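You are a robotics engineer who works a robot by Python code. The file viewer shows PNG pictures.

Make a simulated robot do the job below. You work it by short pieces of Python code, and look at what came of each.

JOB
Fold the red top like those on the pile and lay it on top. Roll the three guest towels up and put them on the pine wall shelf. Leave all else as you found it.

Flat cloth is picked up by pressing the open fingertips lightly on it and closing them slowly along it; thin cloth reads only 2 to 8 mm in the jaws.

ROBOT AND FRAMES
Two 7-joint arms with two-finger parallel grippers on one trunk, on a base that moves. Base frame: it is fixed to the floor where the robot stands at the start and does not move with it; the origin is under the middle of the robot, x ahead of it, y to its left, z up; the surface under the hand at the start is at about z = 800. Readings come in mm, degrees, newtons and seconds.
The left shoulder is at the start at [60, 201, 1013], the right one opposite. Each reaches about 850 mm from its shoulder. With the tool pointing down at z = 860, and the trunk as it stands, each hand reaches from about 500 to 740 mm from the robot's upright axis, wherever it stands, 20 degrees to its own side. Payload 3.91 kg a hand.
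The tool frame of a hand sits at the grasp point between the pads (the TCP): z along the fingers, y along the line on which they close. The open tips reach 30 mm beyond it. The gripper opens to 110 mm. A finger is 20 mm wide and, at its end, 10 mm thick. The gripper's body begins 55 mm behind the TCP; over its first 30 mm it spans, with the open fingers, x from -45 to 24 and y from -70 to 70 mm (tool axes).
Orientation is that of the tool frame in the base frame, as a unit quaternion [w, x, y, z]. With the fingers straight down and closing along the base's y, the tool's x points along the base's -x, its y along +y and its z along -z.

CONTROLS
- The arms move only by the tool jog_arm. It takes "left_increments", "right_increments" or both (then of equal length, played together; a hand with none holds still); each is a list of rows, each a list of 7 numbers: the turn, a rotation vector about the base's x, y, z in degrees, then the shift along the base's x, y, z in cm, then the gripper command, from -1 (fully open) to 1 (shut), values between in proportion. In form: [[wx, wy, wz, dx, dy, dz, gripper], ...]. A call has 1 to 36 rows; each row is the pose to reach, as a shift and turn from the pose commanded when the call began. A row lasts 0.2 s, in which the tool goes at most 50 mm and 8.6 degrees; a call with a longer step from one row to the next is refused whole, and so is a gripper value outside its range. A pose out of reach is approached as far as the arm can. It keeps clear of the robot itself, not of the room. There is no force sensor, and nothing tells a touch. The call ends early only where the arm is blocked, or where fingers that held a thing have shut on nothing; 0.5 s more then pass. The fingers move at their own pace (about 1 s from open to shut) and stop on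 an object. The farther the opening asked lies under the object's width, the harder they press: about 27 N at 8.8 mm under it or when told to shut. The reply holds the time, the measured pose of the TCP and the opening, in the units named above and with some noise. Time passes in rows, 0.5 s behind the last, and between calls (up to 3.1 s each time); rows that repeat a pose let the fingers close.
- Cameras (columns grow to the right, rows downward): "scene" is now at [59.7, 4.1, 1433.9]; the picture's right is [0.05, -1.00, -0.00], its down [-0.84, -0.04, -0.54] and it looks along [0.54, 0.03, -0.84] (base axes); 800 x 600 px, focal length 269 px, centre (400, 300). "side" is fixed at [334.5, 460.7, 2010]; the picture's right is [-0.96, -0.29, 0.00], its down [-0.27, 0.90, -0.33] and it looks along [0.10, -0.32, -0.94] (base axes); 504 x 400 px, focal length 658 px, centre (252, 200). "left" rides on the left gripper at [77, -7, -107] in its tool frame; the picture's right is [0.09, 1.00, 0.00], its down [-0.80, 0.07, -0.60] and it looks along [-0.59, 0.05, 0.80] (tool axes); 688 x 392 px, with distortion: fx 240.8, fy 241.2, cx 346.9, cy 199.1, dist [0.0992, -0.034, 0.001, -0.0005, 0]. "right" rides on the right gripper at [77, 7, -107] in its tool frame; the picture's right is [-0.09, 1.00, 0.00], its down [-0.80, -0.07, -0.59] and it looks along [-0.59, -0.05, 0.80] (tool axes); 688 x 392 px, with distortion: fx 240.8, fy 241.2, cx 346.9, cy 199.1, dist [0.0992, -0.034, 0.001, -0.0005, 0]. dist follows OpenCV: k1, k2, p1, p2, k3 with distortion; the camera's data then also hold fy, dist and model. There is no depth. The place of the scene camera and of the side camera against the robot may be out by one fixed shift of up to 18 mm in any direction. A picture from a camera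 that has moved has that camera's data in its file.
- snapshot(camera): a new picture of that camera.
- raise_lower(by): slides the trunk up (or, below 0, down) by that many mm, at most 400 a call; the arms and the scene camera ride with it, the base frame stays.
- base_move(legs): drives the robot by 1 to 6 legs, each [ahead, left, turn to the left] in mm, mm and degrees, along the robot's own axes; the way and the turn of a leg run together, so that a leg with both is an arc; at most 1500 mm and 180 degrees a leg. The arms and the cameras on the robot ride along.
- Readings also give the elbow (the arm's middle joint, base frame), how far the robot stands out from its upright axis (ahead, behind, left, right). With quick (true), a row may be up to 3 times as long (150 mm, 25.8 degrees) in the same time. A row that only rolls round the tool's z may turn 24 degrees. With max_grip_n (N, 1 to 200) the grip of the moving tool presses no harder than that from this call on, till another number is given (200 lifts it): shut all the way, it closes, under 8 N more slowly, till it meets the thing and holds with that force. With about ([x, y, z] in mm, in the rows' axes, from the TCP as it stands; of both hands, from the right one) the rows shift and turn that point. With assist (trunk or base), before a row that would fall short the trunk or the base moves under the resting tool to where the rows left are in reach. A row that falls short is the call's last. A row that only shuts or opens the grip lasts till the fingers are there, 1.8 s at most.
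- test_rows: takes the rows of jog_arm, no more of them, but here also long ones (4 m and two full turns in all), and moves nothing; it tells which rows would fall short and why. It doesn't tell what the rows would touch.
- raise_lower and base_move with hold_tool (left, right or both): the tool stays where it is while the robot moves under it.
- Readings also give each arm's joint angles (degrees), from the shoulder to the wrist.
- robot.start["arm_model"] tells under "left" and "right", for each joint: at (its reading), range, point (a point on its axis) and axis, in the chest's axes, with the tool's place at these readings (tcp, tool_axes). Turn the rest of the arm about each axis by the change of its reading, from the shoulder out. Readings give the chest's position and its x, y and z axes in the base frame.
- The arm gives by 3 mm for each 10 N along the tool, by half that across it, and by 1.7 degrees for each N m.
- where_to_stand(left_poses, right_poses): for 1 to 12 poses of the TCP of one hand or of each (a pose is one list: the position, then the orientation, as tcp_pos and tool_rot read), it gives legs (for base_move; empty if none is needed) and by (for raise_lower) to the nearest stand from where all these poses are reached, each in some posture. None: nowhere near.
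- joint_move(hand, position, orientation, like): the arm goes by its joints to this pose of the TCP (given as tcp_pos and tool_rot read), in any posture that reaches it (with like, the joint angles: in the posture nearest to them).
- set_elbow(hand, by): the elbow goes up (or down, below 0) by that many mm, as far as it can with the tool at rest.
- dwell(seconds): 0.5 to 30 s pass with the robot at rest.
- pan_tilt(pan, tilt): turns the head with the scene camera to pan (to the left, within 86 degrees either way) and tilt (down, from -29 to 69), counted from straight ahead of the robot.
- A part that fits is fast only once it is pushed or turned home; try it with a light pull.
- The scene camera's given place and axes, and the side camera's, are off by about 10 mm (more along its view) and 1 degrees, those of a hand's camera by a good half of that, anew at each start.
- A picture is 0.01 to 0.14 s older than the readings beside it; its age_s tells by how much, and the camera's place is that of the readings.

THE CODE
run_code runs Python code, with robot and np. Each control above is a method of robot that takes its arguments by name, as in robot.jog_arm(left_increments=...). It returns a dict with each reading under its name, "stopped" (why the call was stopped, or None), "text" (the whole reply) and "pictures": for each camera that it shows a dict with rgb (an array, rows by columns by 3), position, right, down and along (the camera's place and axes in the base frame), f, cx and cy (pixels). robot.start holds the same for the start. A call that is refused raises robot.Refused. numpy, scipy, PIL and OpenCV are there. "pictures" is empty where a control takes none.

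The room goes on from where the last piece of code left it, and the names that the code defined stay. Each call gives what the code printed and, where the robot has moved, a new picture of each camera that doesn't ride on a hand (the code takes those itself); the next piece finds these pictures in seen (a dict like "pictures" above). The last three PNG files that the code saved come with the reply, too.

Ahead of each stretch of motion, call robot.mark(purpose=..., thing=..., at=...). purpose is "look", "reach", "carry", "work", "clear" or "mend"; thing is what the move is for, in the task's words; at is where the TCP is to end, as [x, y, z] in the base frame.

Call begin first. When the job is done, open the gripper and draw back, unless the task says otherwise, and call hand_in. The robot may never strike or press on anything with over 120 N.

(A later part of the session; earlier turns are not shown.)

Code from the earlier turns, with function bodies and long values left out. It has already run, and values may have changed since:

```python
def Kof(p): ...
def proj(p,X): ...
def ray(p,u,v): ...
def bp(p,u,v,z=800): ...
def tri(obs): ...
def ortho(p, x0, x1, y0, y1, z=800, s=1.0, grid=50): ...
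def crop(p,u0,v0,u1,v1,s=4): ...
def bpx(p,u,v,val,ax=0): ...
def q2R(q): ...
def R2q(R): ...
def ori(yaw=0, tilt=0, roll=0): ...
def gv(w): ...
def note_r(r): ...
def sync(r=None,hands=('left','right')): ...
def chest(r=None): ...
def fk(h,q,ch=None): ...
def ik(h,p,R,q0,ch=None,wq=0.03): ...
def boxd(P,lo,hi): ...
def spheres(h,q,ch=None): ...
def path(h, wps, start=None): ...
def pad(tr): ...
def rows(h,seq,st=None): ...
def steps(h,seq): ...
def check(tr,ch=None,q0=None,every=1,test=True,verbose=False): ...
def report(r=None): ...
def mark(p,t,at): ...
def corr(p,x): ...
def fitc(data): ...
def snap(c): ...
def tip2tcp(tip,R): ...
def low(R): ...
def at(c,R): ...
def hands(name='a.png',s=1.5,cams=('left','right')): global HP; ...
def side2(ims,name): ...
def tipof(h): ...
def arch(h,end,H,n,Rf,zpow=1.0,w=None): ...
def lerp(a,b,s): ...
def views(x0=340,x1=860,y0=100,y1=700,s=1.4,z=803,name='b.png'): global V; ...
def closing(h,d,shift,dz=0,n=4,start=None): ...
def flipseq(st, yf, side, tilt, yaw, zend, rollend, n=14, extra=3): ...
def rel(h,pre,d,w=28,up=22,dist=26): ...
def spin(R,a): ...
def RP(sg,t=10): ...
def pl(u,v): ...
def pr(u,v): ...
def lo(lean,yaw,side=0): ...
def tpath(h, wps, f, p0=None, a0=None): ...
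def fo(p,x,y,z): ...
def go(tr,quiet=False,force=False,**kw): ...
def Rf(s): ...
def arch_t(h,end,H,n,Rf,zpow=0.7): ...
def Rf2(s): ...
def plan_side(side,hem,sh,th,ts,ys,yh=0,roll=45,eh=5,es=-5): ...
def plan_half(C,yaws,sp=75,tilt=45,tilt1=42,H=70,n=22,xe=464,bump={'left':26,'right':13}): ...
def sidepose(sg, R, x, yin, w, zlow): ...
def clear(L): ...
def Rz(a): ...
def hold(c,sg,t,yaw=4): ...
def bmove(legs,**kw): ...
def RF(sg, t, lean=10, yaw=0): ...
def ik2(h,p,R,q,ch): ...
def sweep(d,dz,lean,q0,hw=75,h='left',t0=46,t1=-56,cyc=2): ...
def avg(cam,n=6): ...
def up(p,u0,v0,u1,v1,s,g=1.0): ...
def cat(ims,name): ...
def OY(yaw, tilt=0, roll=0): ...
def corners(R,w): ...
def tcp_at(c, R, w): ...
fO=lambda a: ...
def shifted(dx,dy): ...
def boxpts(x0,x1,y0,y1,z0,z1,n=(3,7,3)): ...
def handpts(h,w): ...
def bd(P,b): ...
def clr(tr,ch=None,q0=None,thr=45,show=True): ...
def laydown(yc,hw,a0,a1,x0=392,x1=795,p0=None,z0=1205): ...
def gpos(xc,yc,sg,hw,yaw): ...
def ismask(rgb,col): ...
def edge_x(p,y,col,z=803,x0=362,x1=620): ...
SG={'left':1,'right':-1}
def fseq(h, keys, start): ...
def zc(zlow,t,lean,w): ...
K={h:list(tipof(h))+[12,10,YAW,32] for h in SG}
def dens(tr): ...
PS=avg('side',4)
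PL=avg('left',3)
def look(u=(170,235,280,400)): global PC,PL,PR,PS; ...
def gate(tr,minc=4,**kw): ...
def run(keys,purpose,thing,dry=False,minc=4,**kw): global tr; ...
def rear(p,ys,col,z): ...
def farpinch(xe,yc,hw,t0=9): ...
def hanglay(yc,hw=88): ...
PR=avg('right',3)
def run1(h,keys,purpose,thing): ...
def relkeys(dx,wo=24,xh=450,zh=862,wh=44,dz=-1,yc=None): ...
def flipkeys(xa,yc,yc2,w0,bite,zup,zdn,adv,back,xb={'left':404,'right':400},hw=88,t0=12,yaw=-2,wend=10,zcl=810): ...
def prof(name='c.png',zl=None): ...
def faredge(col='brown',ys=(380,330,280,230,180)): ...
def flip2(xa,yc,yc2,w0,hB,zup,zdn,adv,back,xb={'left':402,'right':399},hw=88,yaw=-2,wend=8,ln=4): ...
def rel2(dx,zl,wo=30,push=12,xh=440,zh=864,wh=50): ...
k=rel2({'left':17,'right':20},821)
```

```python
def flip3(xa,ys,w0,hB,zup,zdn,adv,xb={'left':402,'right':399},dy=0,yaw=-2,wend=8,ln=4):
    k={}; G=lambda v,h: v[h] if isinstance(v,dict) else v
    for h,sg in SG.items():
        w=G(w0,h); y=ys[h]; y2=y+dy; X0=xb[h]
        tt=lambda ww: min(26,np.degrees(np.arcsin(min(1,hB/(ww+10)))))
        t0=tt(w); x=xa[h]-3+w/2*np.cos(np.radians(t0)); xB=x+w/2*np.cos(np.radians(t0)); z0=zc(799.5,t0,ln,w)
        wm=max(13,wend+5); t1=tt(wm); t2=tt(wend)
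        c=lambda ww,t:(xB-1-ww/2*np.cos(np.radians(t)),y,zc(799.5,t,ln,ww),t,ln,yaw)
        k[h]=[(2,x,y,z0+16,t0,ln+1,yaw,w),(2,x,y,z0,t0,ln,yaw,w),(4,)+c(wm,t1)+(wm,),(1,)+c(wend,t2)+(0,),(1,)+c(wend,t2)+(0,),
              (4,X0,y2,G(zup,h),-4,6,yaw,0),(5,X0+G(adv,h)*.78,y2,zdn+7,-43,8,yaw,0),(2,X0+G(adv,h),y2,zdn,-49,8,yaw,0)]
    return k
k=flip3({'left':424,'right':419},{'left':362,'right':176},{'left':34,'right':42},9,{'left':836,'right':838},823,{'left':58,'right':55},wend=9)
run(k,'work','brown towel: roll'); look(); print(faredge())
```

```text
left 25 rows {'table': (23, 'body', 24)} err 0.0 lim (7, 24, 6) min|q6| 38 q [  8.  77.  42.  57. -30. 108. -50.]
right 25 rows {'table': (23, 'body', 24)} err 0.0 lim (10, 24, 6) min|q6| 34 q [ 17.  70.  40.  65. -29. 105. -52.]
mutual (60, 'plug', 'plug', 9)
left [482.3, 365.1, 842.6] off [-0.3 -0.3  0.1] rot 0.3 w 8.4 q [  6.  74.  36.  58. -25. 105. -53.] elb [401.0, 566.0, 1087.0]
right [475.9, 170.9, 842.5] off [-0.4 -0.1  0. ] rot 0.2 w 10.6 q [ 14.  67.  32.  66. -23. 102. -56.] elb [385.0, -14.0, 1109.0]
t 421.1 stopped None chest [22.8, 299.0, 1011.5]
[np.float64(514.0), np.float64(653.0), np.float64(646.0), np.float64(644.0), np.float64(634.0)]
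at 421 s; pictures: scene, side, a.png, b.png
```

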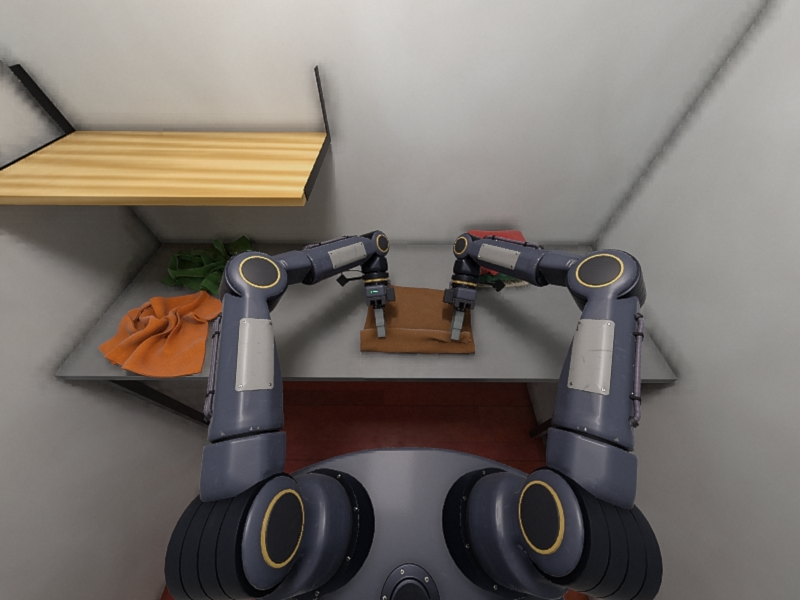

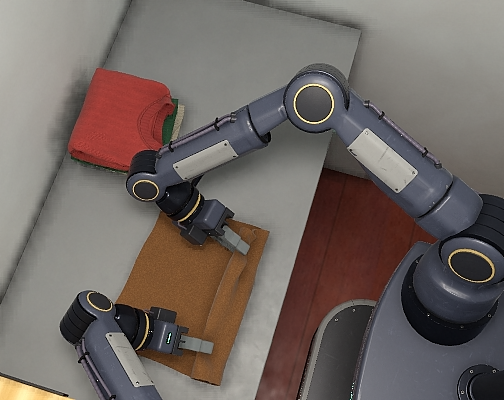

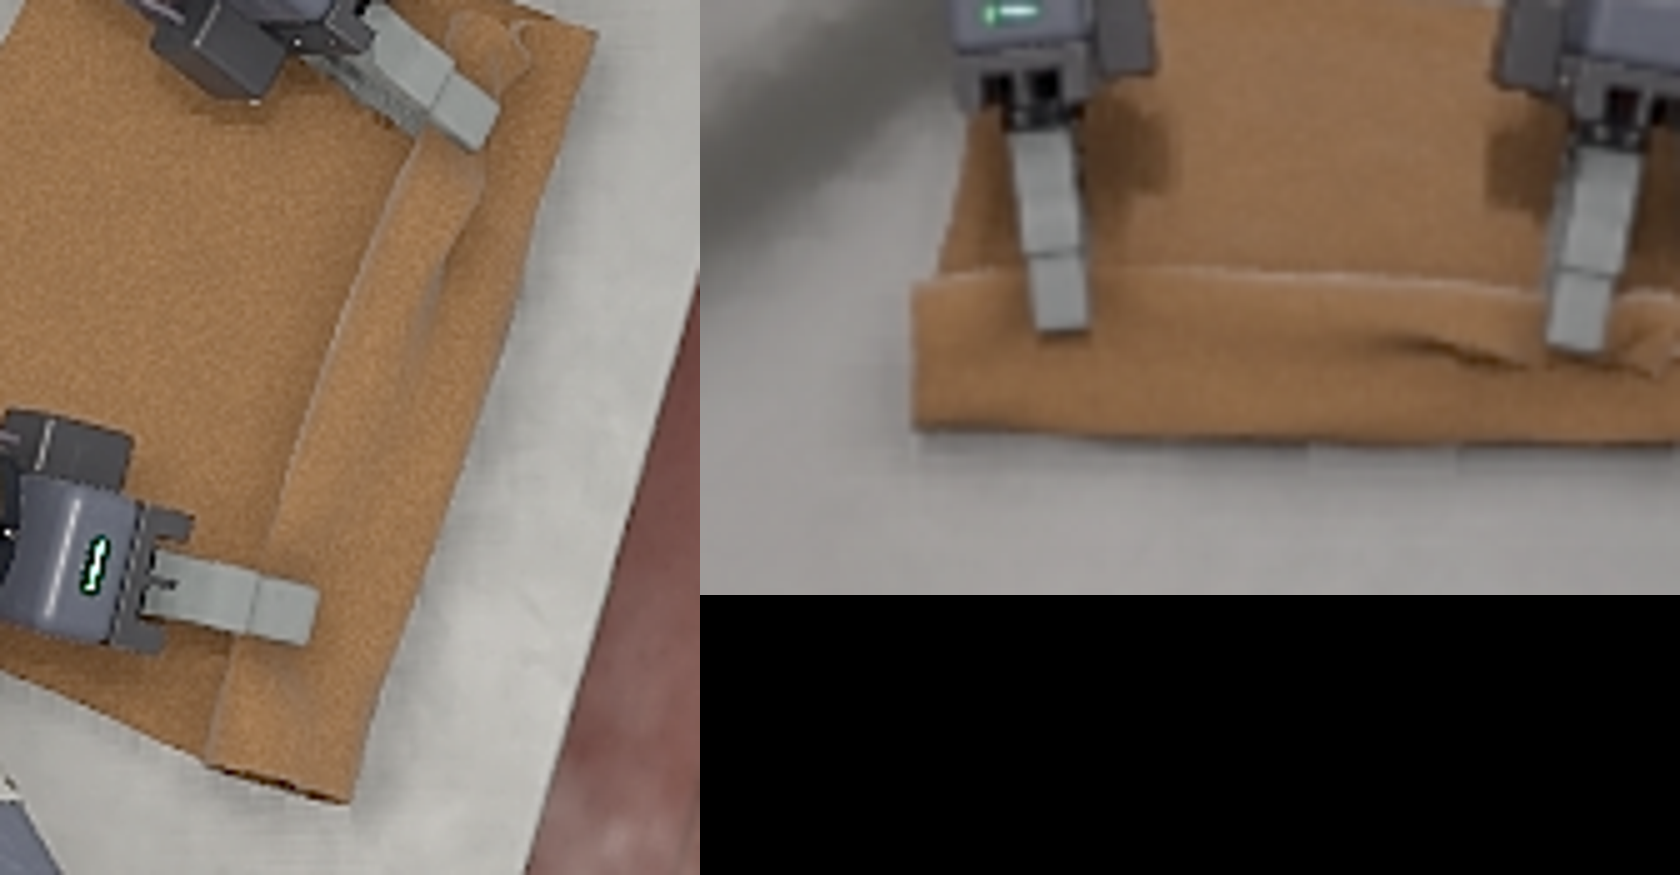

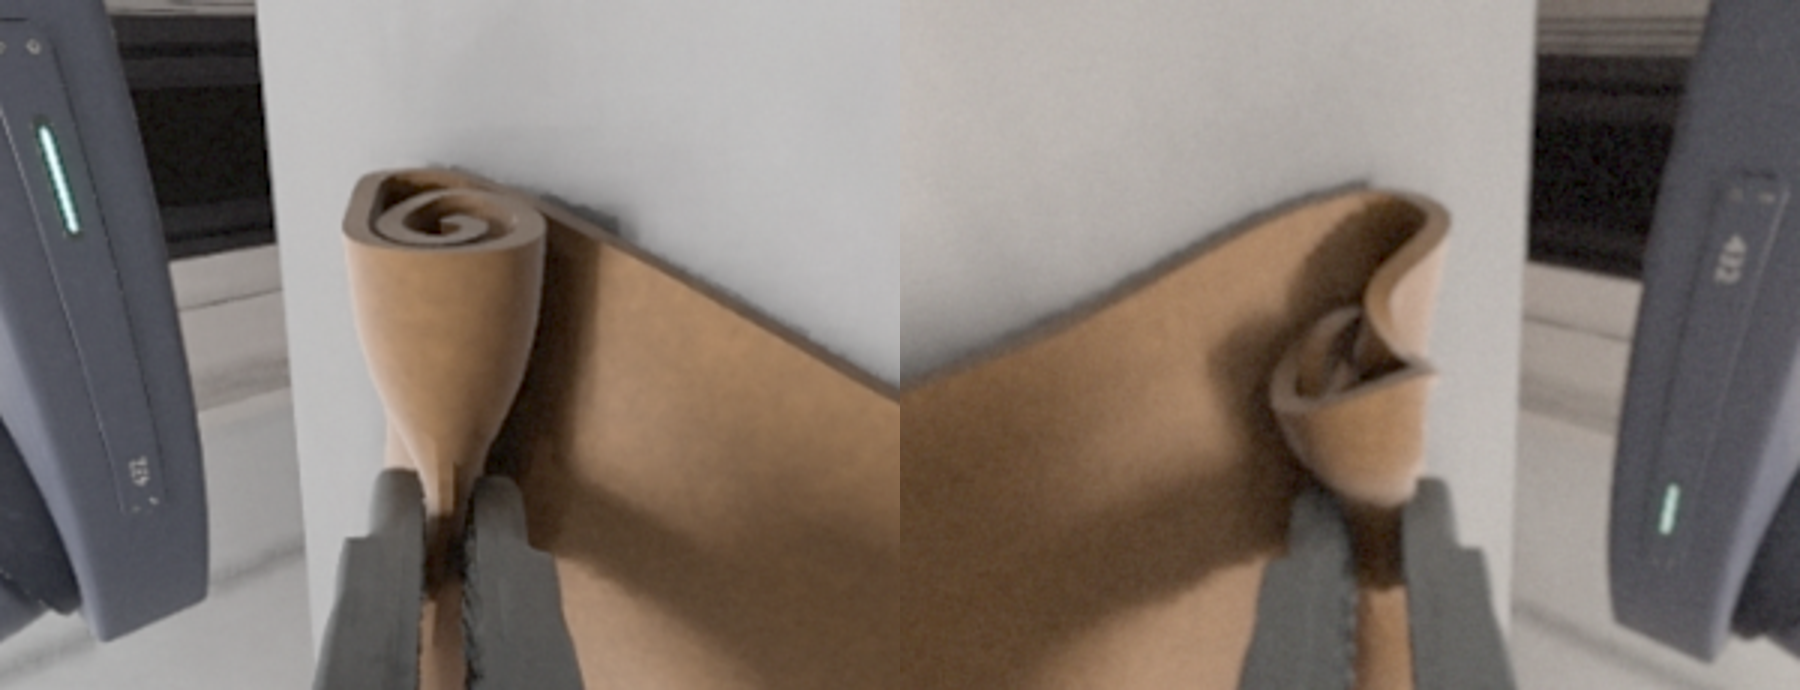

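```python
k=rel2({'left':-2,'right':-12},823,wo=32,push=10,zh=868)
run(k,'work','brown towel: roll'); look(); print(faredge())
print(rear(PL,(410,385,367,350),'brown',816),rear(PR,(210,191,170,145),'brown',816))
```

```text
left 16 rows {'shelf': (20, 'fore', 8), 'table': (24, 'body', 0)} err 0.0 lim (10, 0, 6) min|q6| 42 q [  9.  33.  38. 117. -54.  42. -29.]
right 16 rows {'table': (24, 'body', 0)} err 0.0 lim (14, 0, 6) min|q6| 38 q [ 18.  26.  36. 121. -49.  38. -38.]
mutual (77, 'plug', 'plug', 0)
left [434.2, 367.0, 896.6] off [ 0.2 -0.4 -0.3] rot 0.2 w 49.8 q [  9.  33.  38. 117. -54.  42. -30.] elb [259.0, 628.0, 1268.0]
right [433.6, 170.5, 897.0] off [-0.1 -0.5  0.1] rot 0.3 w 50.2 q [ 19.  26.  36. 121. -48.  38. -38.] elb [221.0, -49.1, 1283.0]
t 425.0 stopped None chest [21.7, 299.1, 1012.1]
[np.float64(665.0), np.float64(653.0), np.float64(645.0), np.float64(642.0), np.float64(632.0)]
[np.float64(428.0), np.float64(427.0), np.float64(426.0), np.float64(425.0)] [np.float64(418.5), np.float64(412.0), np.float64(409.0), np.float64(406.0)]
at 425 s; pictures: scene, side, a.png, b.png
```

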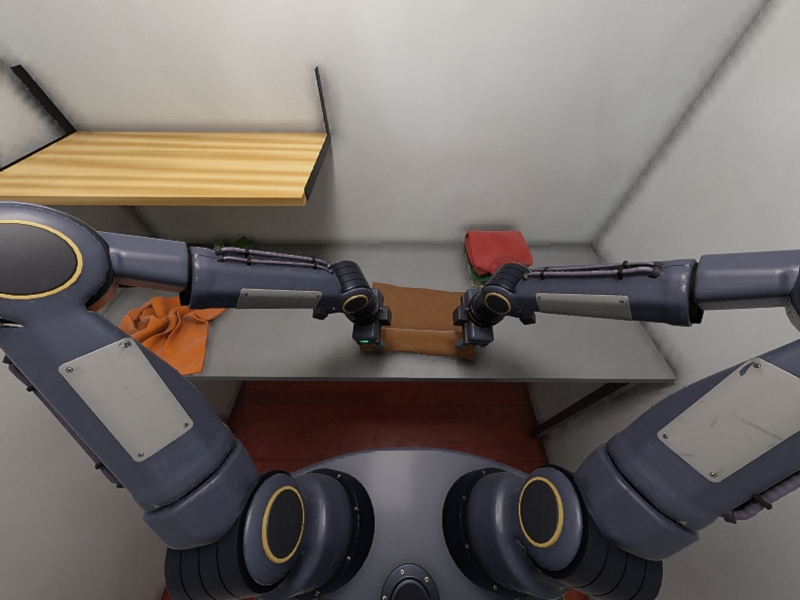

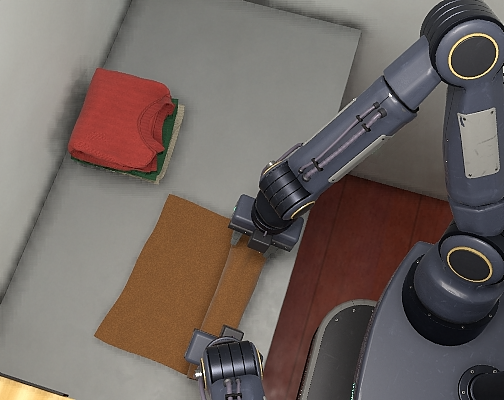

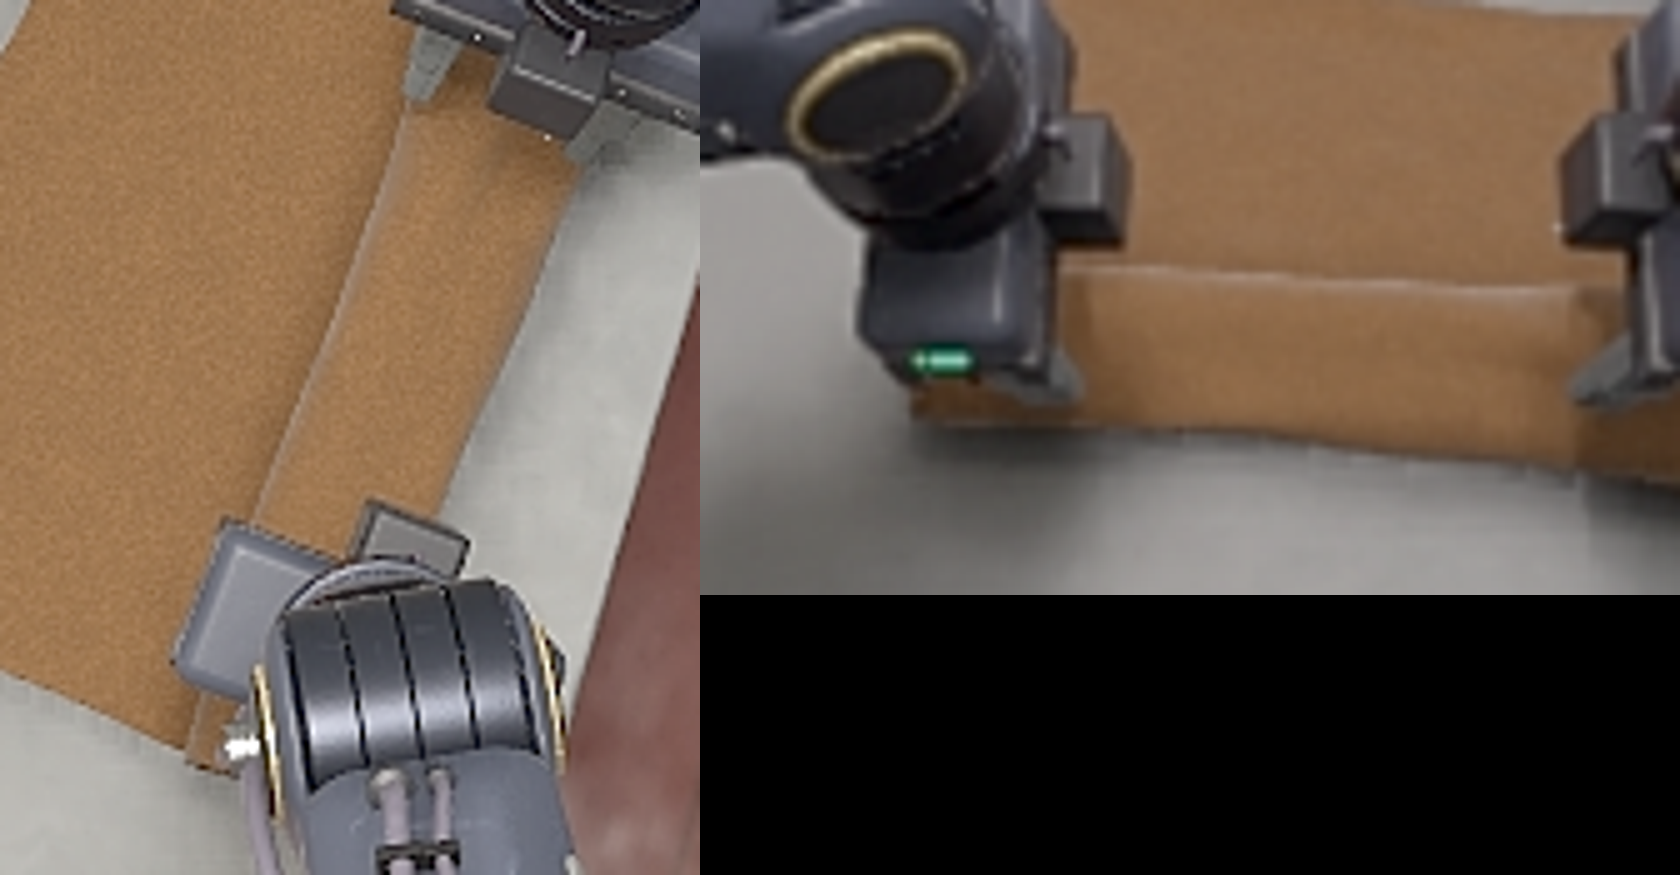

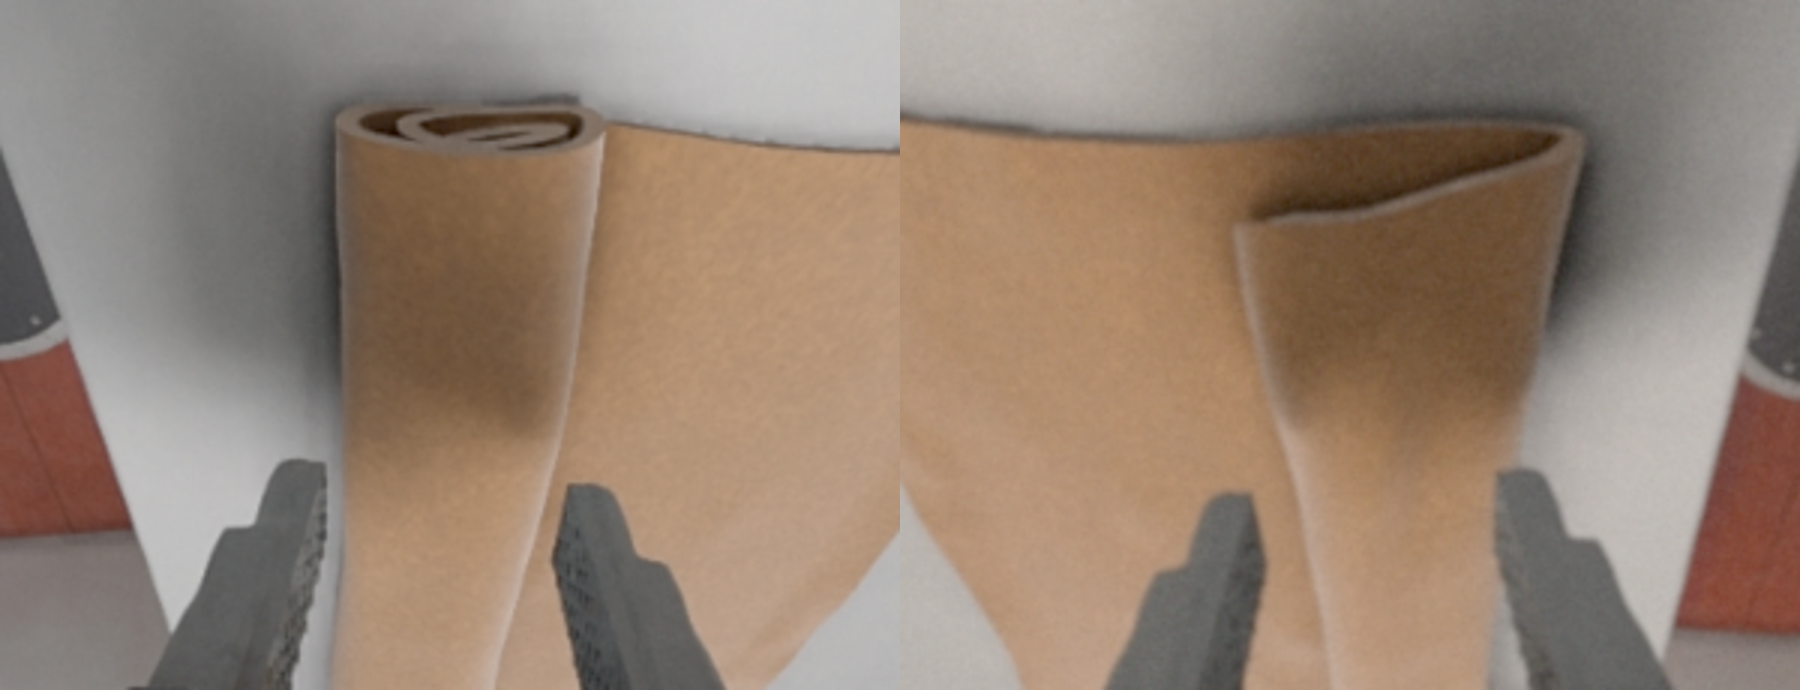

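```python
def flip4(xA,ys,w0,zA,hB,zup,zdn,adv,xb={'left':403,'right':398},dy=0,yaw=-3,wend=9,ln=4):
    k={}; G=lambda v,h: v[h] if isinstance(v,dict) else v
    for h,sg in SG.items():
        w=G(w0,h); y=ys[h]; y2=y+dy; X0=xb[h]; za=G(zA,h)
        tt=lambda ww: min(22,np.degrees(np.arcsin(min(1,hB/(ww+10)))))
        t0=tt(w); x=xA[h]+w/2*np.cos(np.radians(t0)); xB=x+w/2*np.cos(np.radians(t0)); z0=zc(za,t0,ln,w)
        wm=max(13,wend+6); t1=tt(wm); t2=tt(wend)
        c=lambda ww,t:(xB-3-ww/2*np.cos(np.radians(t)),y,zc(za,t,ln,ww),t,ln,yaw)
        k[h]=[(2,x,y,z0+18,t0,ln+1,yaw,w),(2,x,y,z0,t0,ln,yaw,w),(4,)+c(wm,t1)+(wm,),(1,)+c(wend,t2)+(0,),(1,)+c(wend,t2)+(0,),
              (4,X0,y2,G(zup,h),-6,6,yaw,0),(5,X0+G(adv,h)*.8,y2,zdn+7,-43,8,yaw,0),(2,X0+G(adv,h),y2,zdn,-49,8,yaw,0)]
    return k
k=flip4({'left':423,'right':424},{'left':360,'right':180},46,{'left':805,'right':807},9,838,825,{'left':50,'right':46})
run(k,'work','brown towel: roll'); look(); print(faredge())
```

```text
left 22 rows {'table': (25, 'body', 21)} err 0.0 lim (9, 21, 6) min|q6| 35 q [  6.  75.  38.  59. -27. 106. -52.]
right 22 rows {'table': (25, 'body', 21)} err 0.0 lim (14, 21, 6) min|q6| 31 q [ 16.  67.  34.  68. -24. 101. -53.]
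mutual (54, 'plug', 'plug', 9)
left [475.3, 362.0, 844.8] off [-0.3 -1.   0.3] rot 0.2 w 9.1 q [  5.  73.  34.  60. -24. 104. -53.] elb [400.0, 563.0, 1095.0]
right [465.1, 174.6, 844.9] off [-1.1 -0.1  0.4] rot 0.2 w 11.0 q [ 14.  65.  30.  70. -21. 100. -55.] elb [381.0, -17.0, 1120.0]
t 430.0 stopped None chest [22.7, 299.0, 1012.4]
[np.float64(497.0), np.float64(594.0), np.float64(588.0), np.float64(582.0), np.float64(522.0)]
at 430 s; pictures: scene, side, a.png, b.png
```

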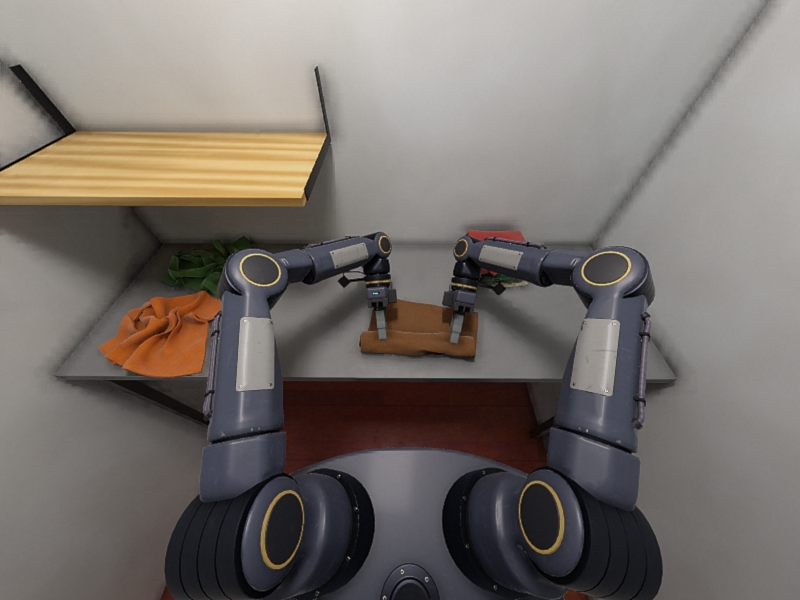

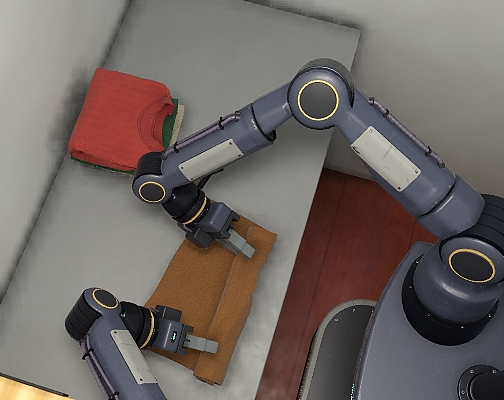

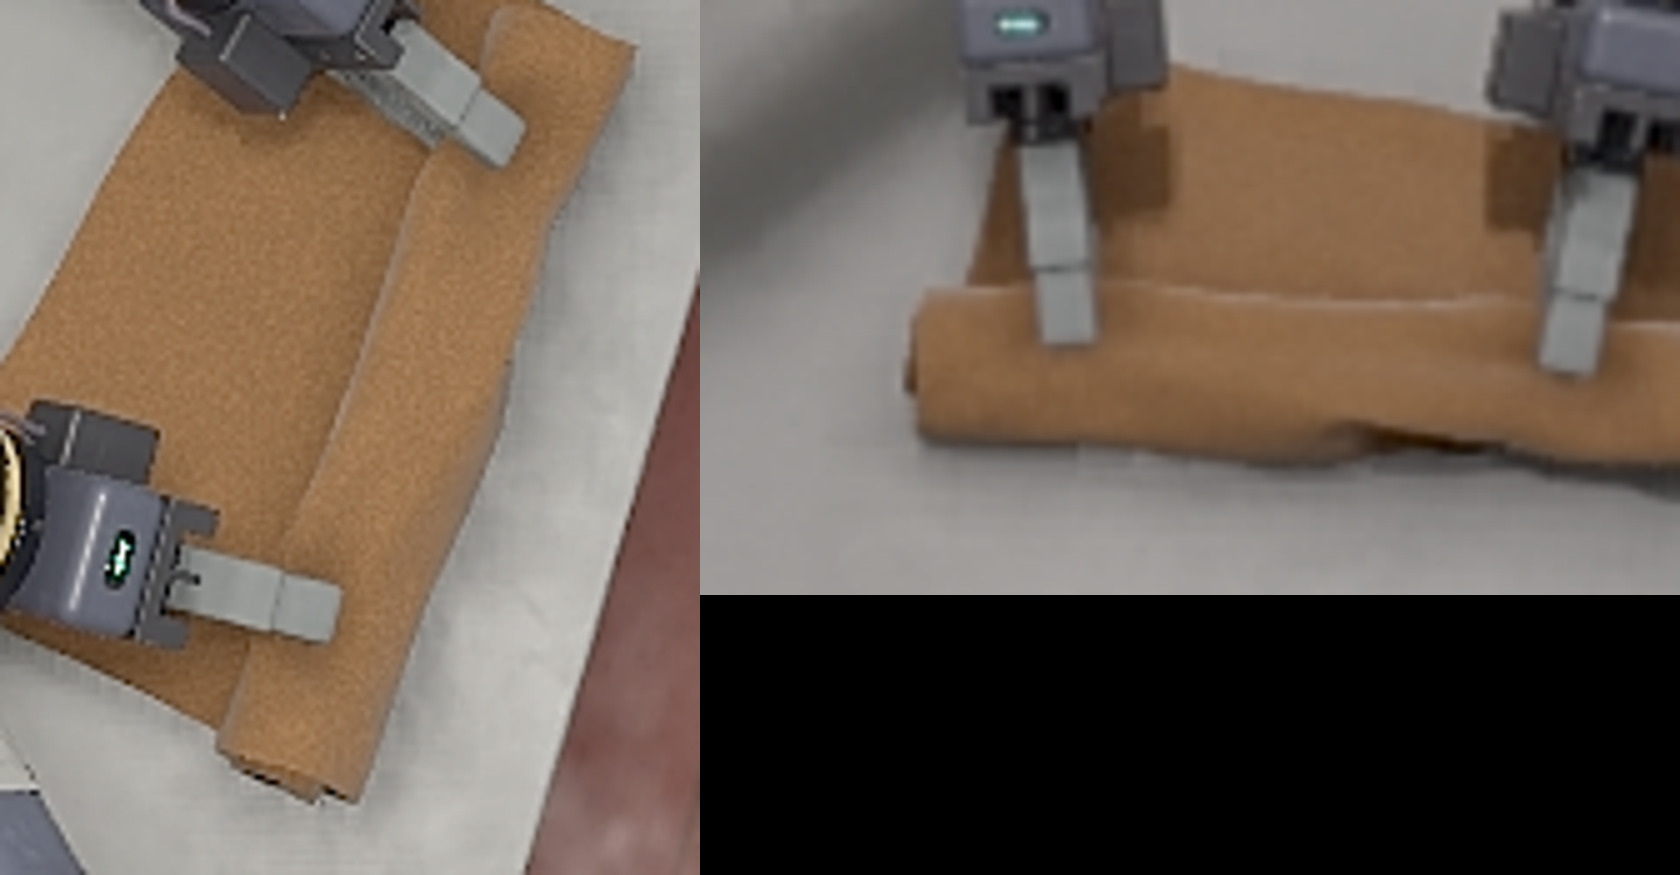

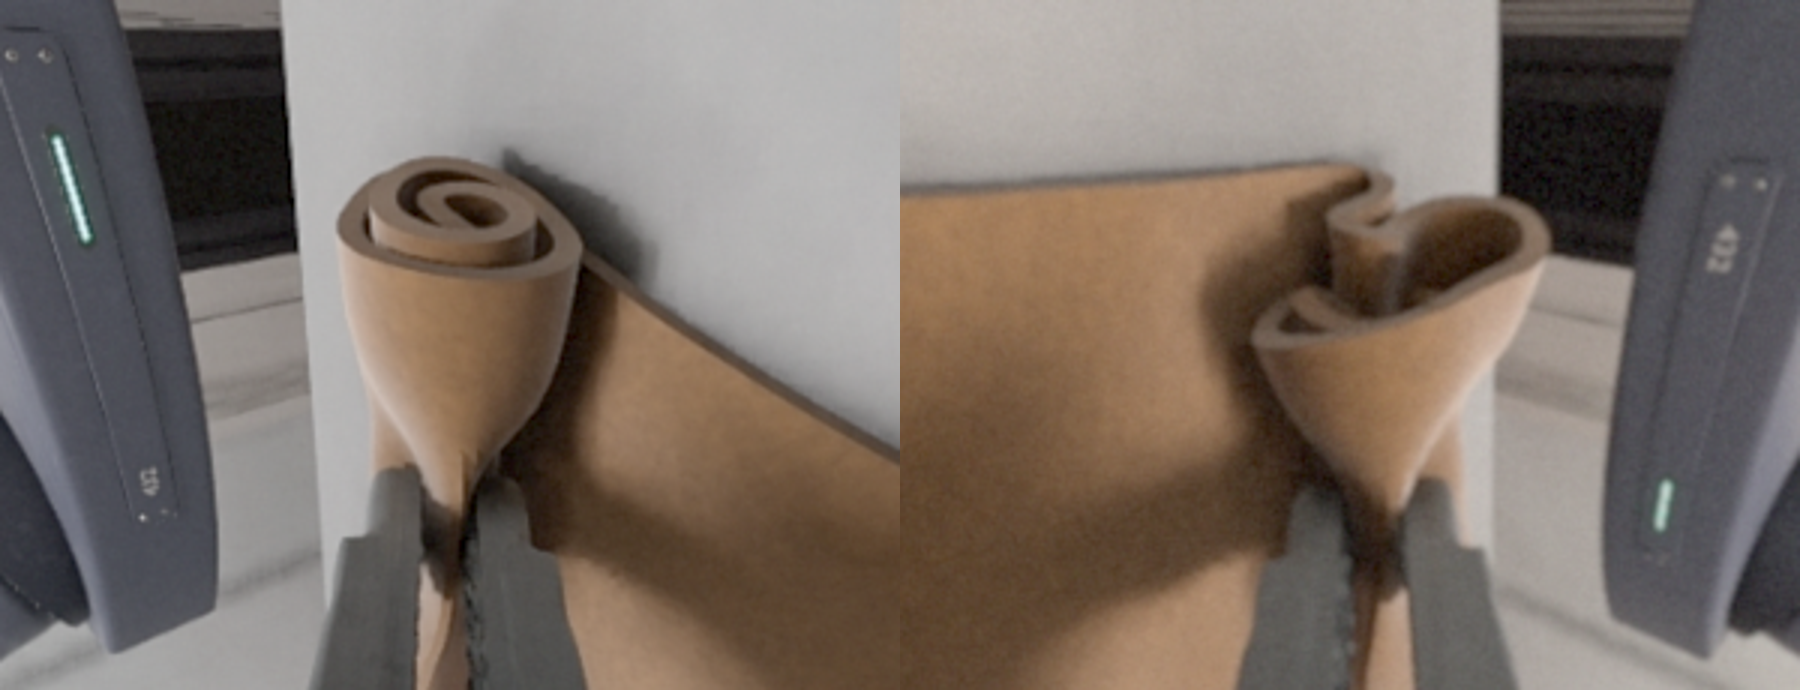

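```python
k=rel2({'left':3,'right':0},825,wo=34,push=10,zh=874,xh=436)
run(k,'work','brown towel: roll'); look(); print(faredge())
print(rear(PL,(410,385,367,350),'brown',818),rear(PR,(210,191,170,145),'brown',818))
views(360,660,80,460,2.2,810,'v.png')
```

```text
left 18 rows {'shelf': (21, 'fore', 10), 'table': (26, 'body', 0)} err 0.0 lim (10, 0, 6) min|q6| 41 q [  8.  32.  37. 118. -52.  41. -32.]
right 18 rows {'table': (29, 'body', 0)} err 0.0 lim (16, 0, 6) min|q6| 37 q [ 16.  24.  34. 122. -47.  37. -37.]
mutual (71, 'plug', 'plug', 4)
left [430.4, 364.7, 903.1] off [ 0.3 -0.8  0.2] rot 0.3 w 50.5 q [  7.  32.  36. 117. -51.  42. -32.] elb [252.0, 622.0, 1275.0]
right [429.1, 174.6, 902.6] off [-0.5 -0.5 -0.3] rot 0.4 w 50.5 q [ 16.  24.  34. 122. -47.  37. -37.] elb [214.0, -42.0, 1290.0]
t 434.4 stopped None chest [21.6, 299.1, 1011.4]
[np.float64(620.0), np.float64(604.0), np.float64(588.0), np.float64(582.0), np.float64(570.0)]
[np.float64(395.0), np.float64(400.0), np.float64(395.0), np.float64(392.5)] [np.float64(368.0), np.float64(366.0), np.float64(362.0), np.float64(362.0)]
at 434 s; pictures: scene, side, a.png, b.png, v.png
```

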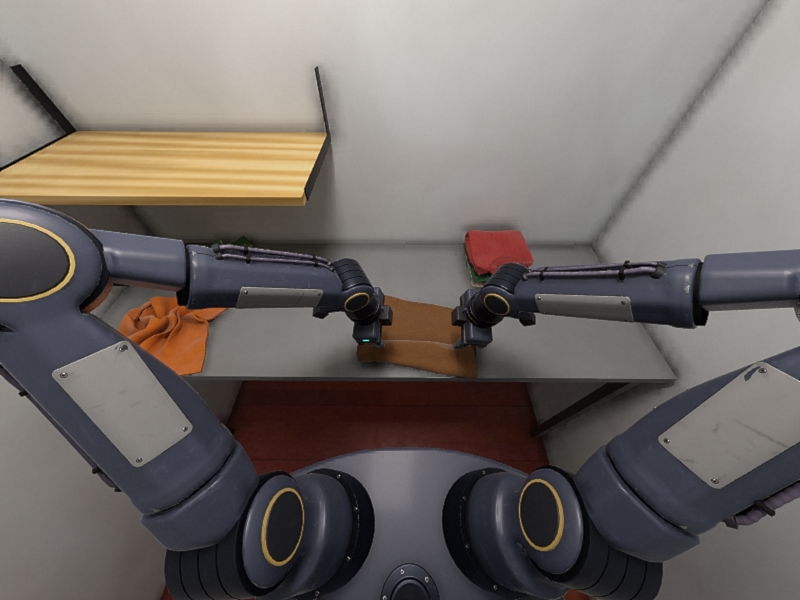

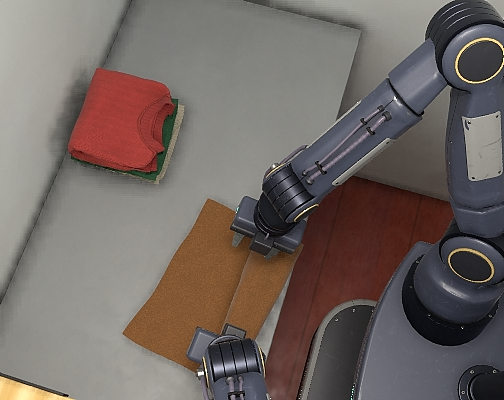

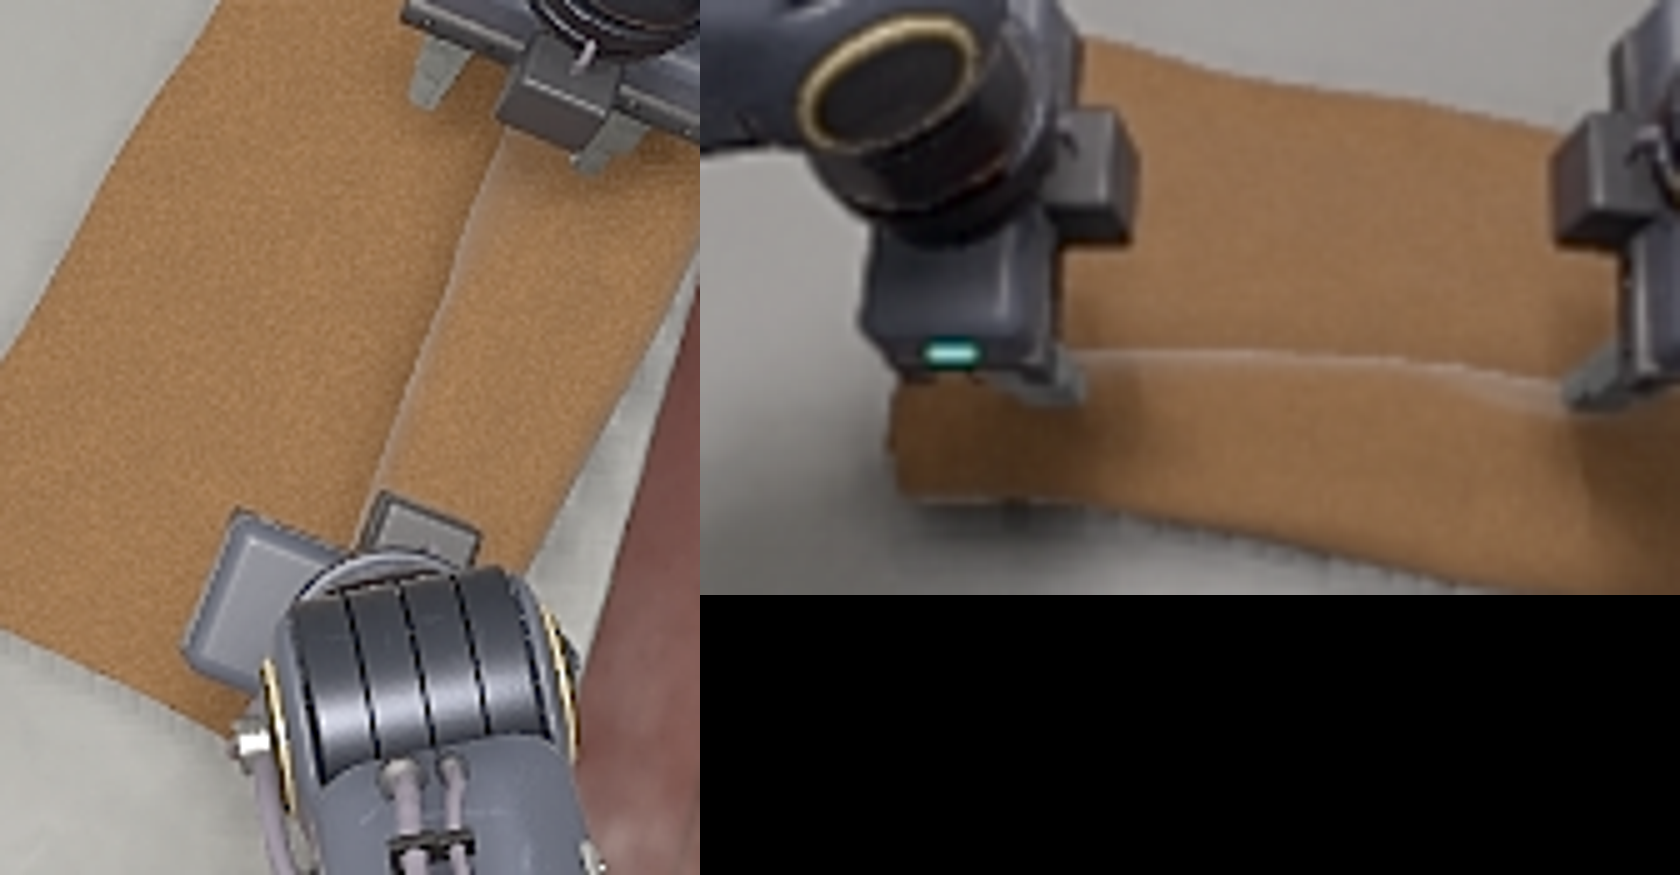

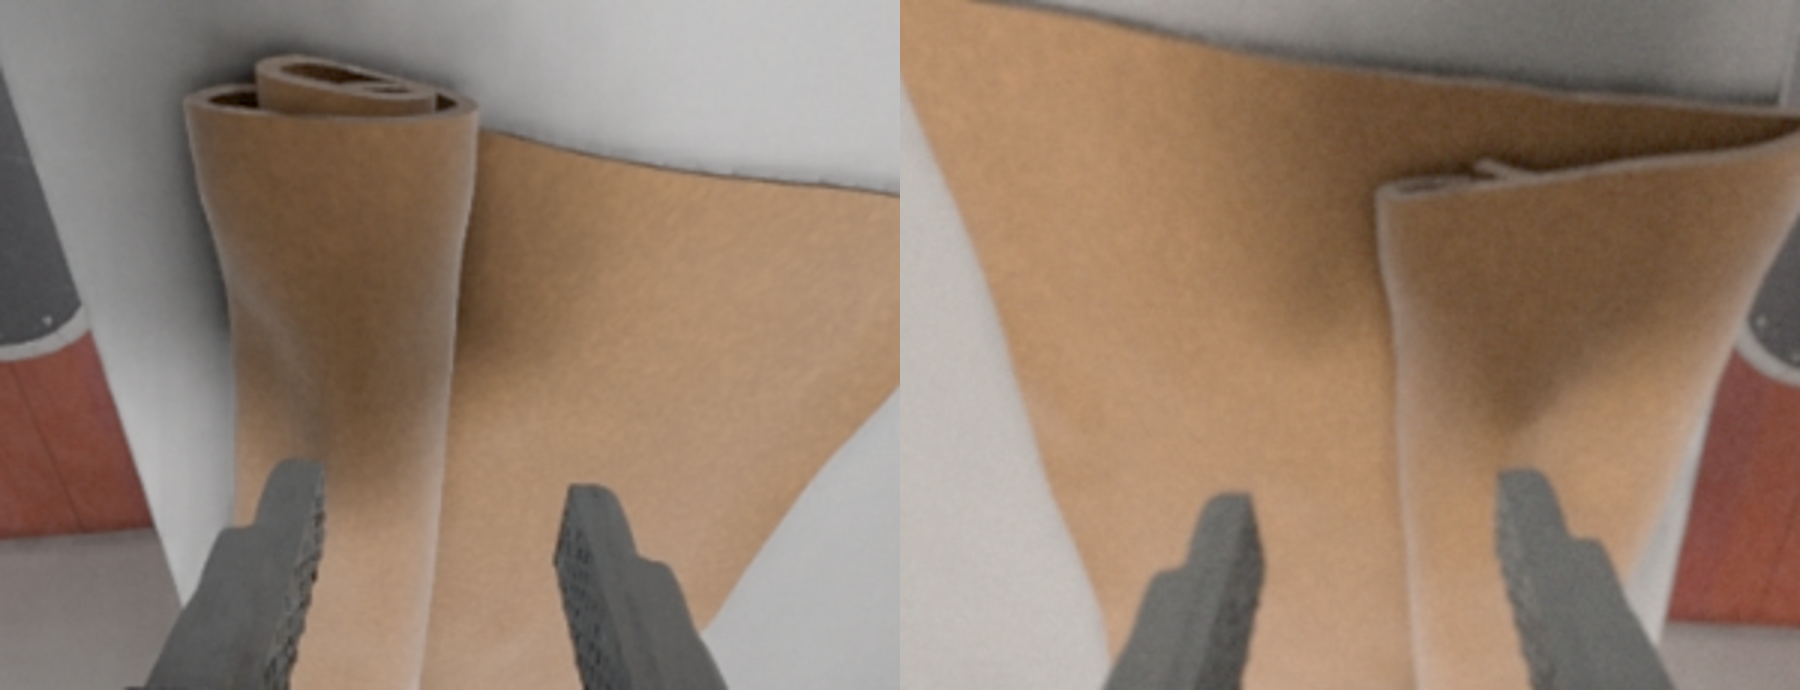

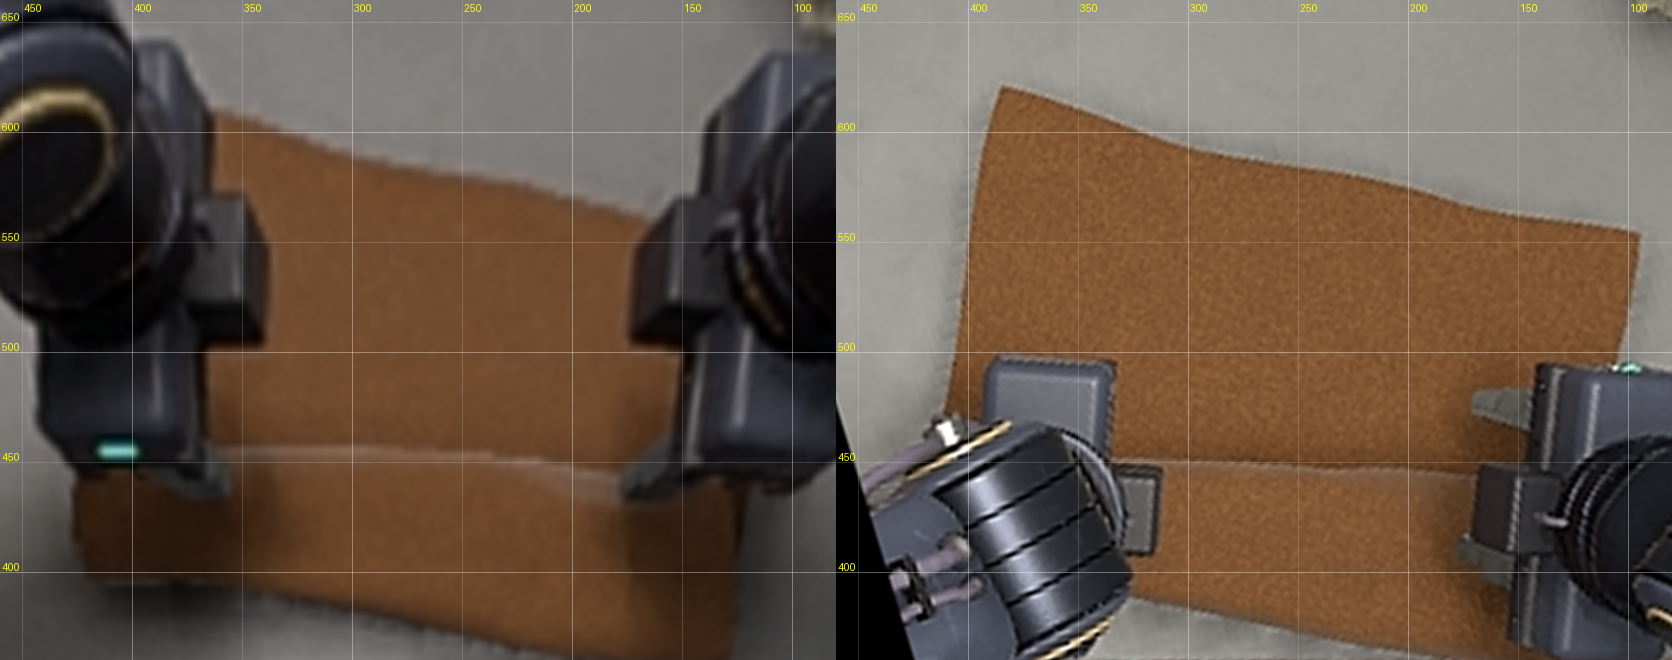

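```python
side2([ortho(PR,340,480,100,260,820,5,20)],'a.png')
zR=zc(809.5,10,8,48); zR2=zc(810,10,8,12); zL=zc(801,-6,24,0)
kf={'right':[(2,427,168,zR+22,10,8,0,48),(2,427,168,zR,10,8,0,48),(4,414,168,zR2+1,10,8,0,16),(2,411,168,zR2,10,8,0,0),(2,413,168,zR2+5,6,8,0,0),(5,413,168,zR2+5,-4,8,0,0)],
    'left':[(5,520,280,870,2,20,0,20),(4,548,185,830,-6,24,0,0),(2,551,175,zL,-6,24,0,0),(1,553,175,zL,-6,24,0,0),(5,618,183,zL,0,24,0,0)]}
run(kf,'mend','brown towel',dry=True)
```

```text
left 17 rows {} err 0.0 lim (41, 16, 2) min|q6| 43 q [ -6.  77.  39.  52. -40.  60. -52.]
right 17 rows {} err 0.0 lim (25, 9, 4) min|q6| 31 q [ 19.  36.  33. 115. -42.  49. -46.]
mutual (20, 'body', 'body', 11)
[array([31.8,  3.2]), array([21.5,  2.6])]
at 434 s; pictures: a.png
```

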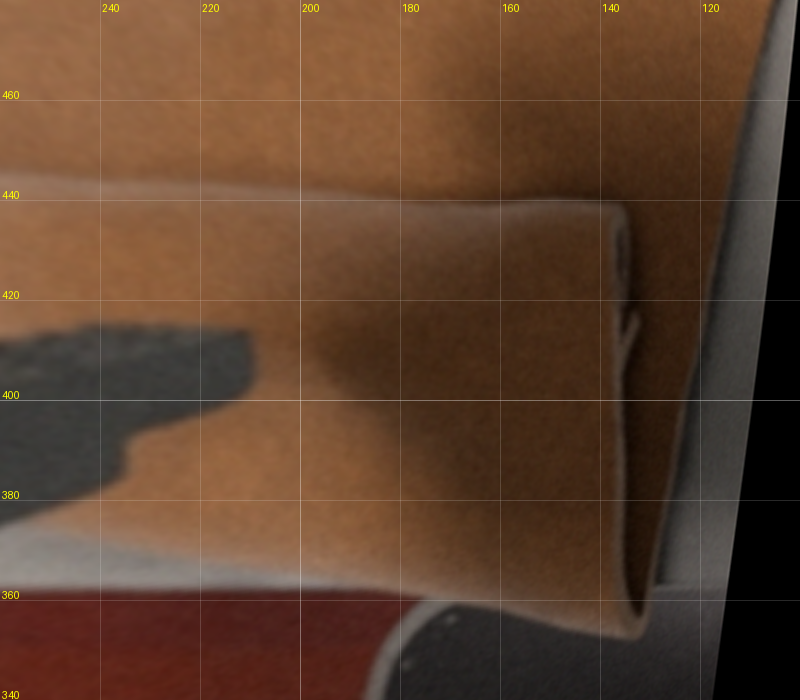

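```python
kf={'right':[(2,421,170,zR+22,10,8,0,48),(2,421,170,zR,10,8,0,48),(4,410,170,zR2+1,10,8,0,16),(2,408,170,zR2,10,8,0,0),(2,412,170,zR2+5,6,8,0,0),(5,414,170,zR2+5,-4,8,0,0)],
    'left':[(5,520,280,870,2,20,0,20),(4,546,185,830,-6,24,0,0),(2,549,175,zL,-6,24,0,0),(1,550,175,zL,-6,24,0,0),(5,616,203,zL,0,24,0,0)]}
run(kf,'mend','brown towel: pull the slack out of the roll'); look(); views(340,680,80,460,2.2,810,'v.png')
```

```text
left 17 rows {} err 0.0 lim (41, 0, 4) min|q6| 43 q [ -4.  75.  39.  56. -40.  59. -52.]
right 17 rows {} err 0.0 lim (25, 9, 4) min|q6| 30 q [ 18.  37.  33. 114. -42.  49. -46.]
mutual (18, 'body', 'body', 12)
left [615.3, 213.4, 833.8] off [-0.7 -1.8  0.7] rot 0.4 w 0.0 q [ -4.  75.  38.  56. -39.  59. -53.] elb [403.0, 513.0, 1103.0]
right [415.3, 164.9, 848.8] off [-0.8 -0.9  0.2] rot 0.3 w 8.0 q [ 18.  36.  32. 115. -42.  48. -46.] elb [272.0, -52.0, 1248.1]
t 438.2 stopped None chest [22.0, 298.7, 1012.0]
at 438 s; pictures: scene, side, a.png, b.png, v.png
```

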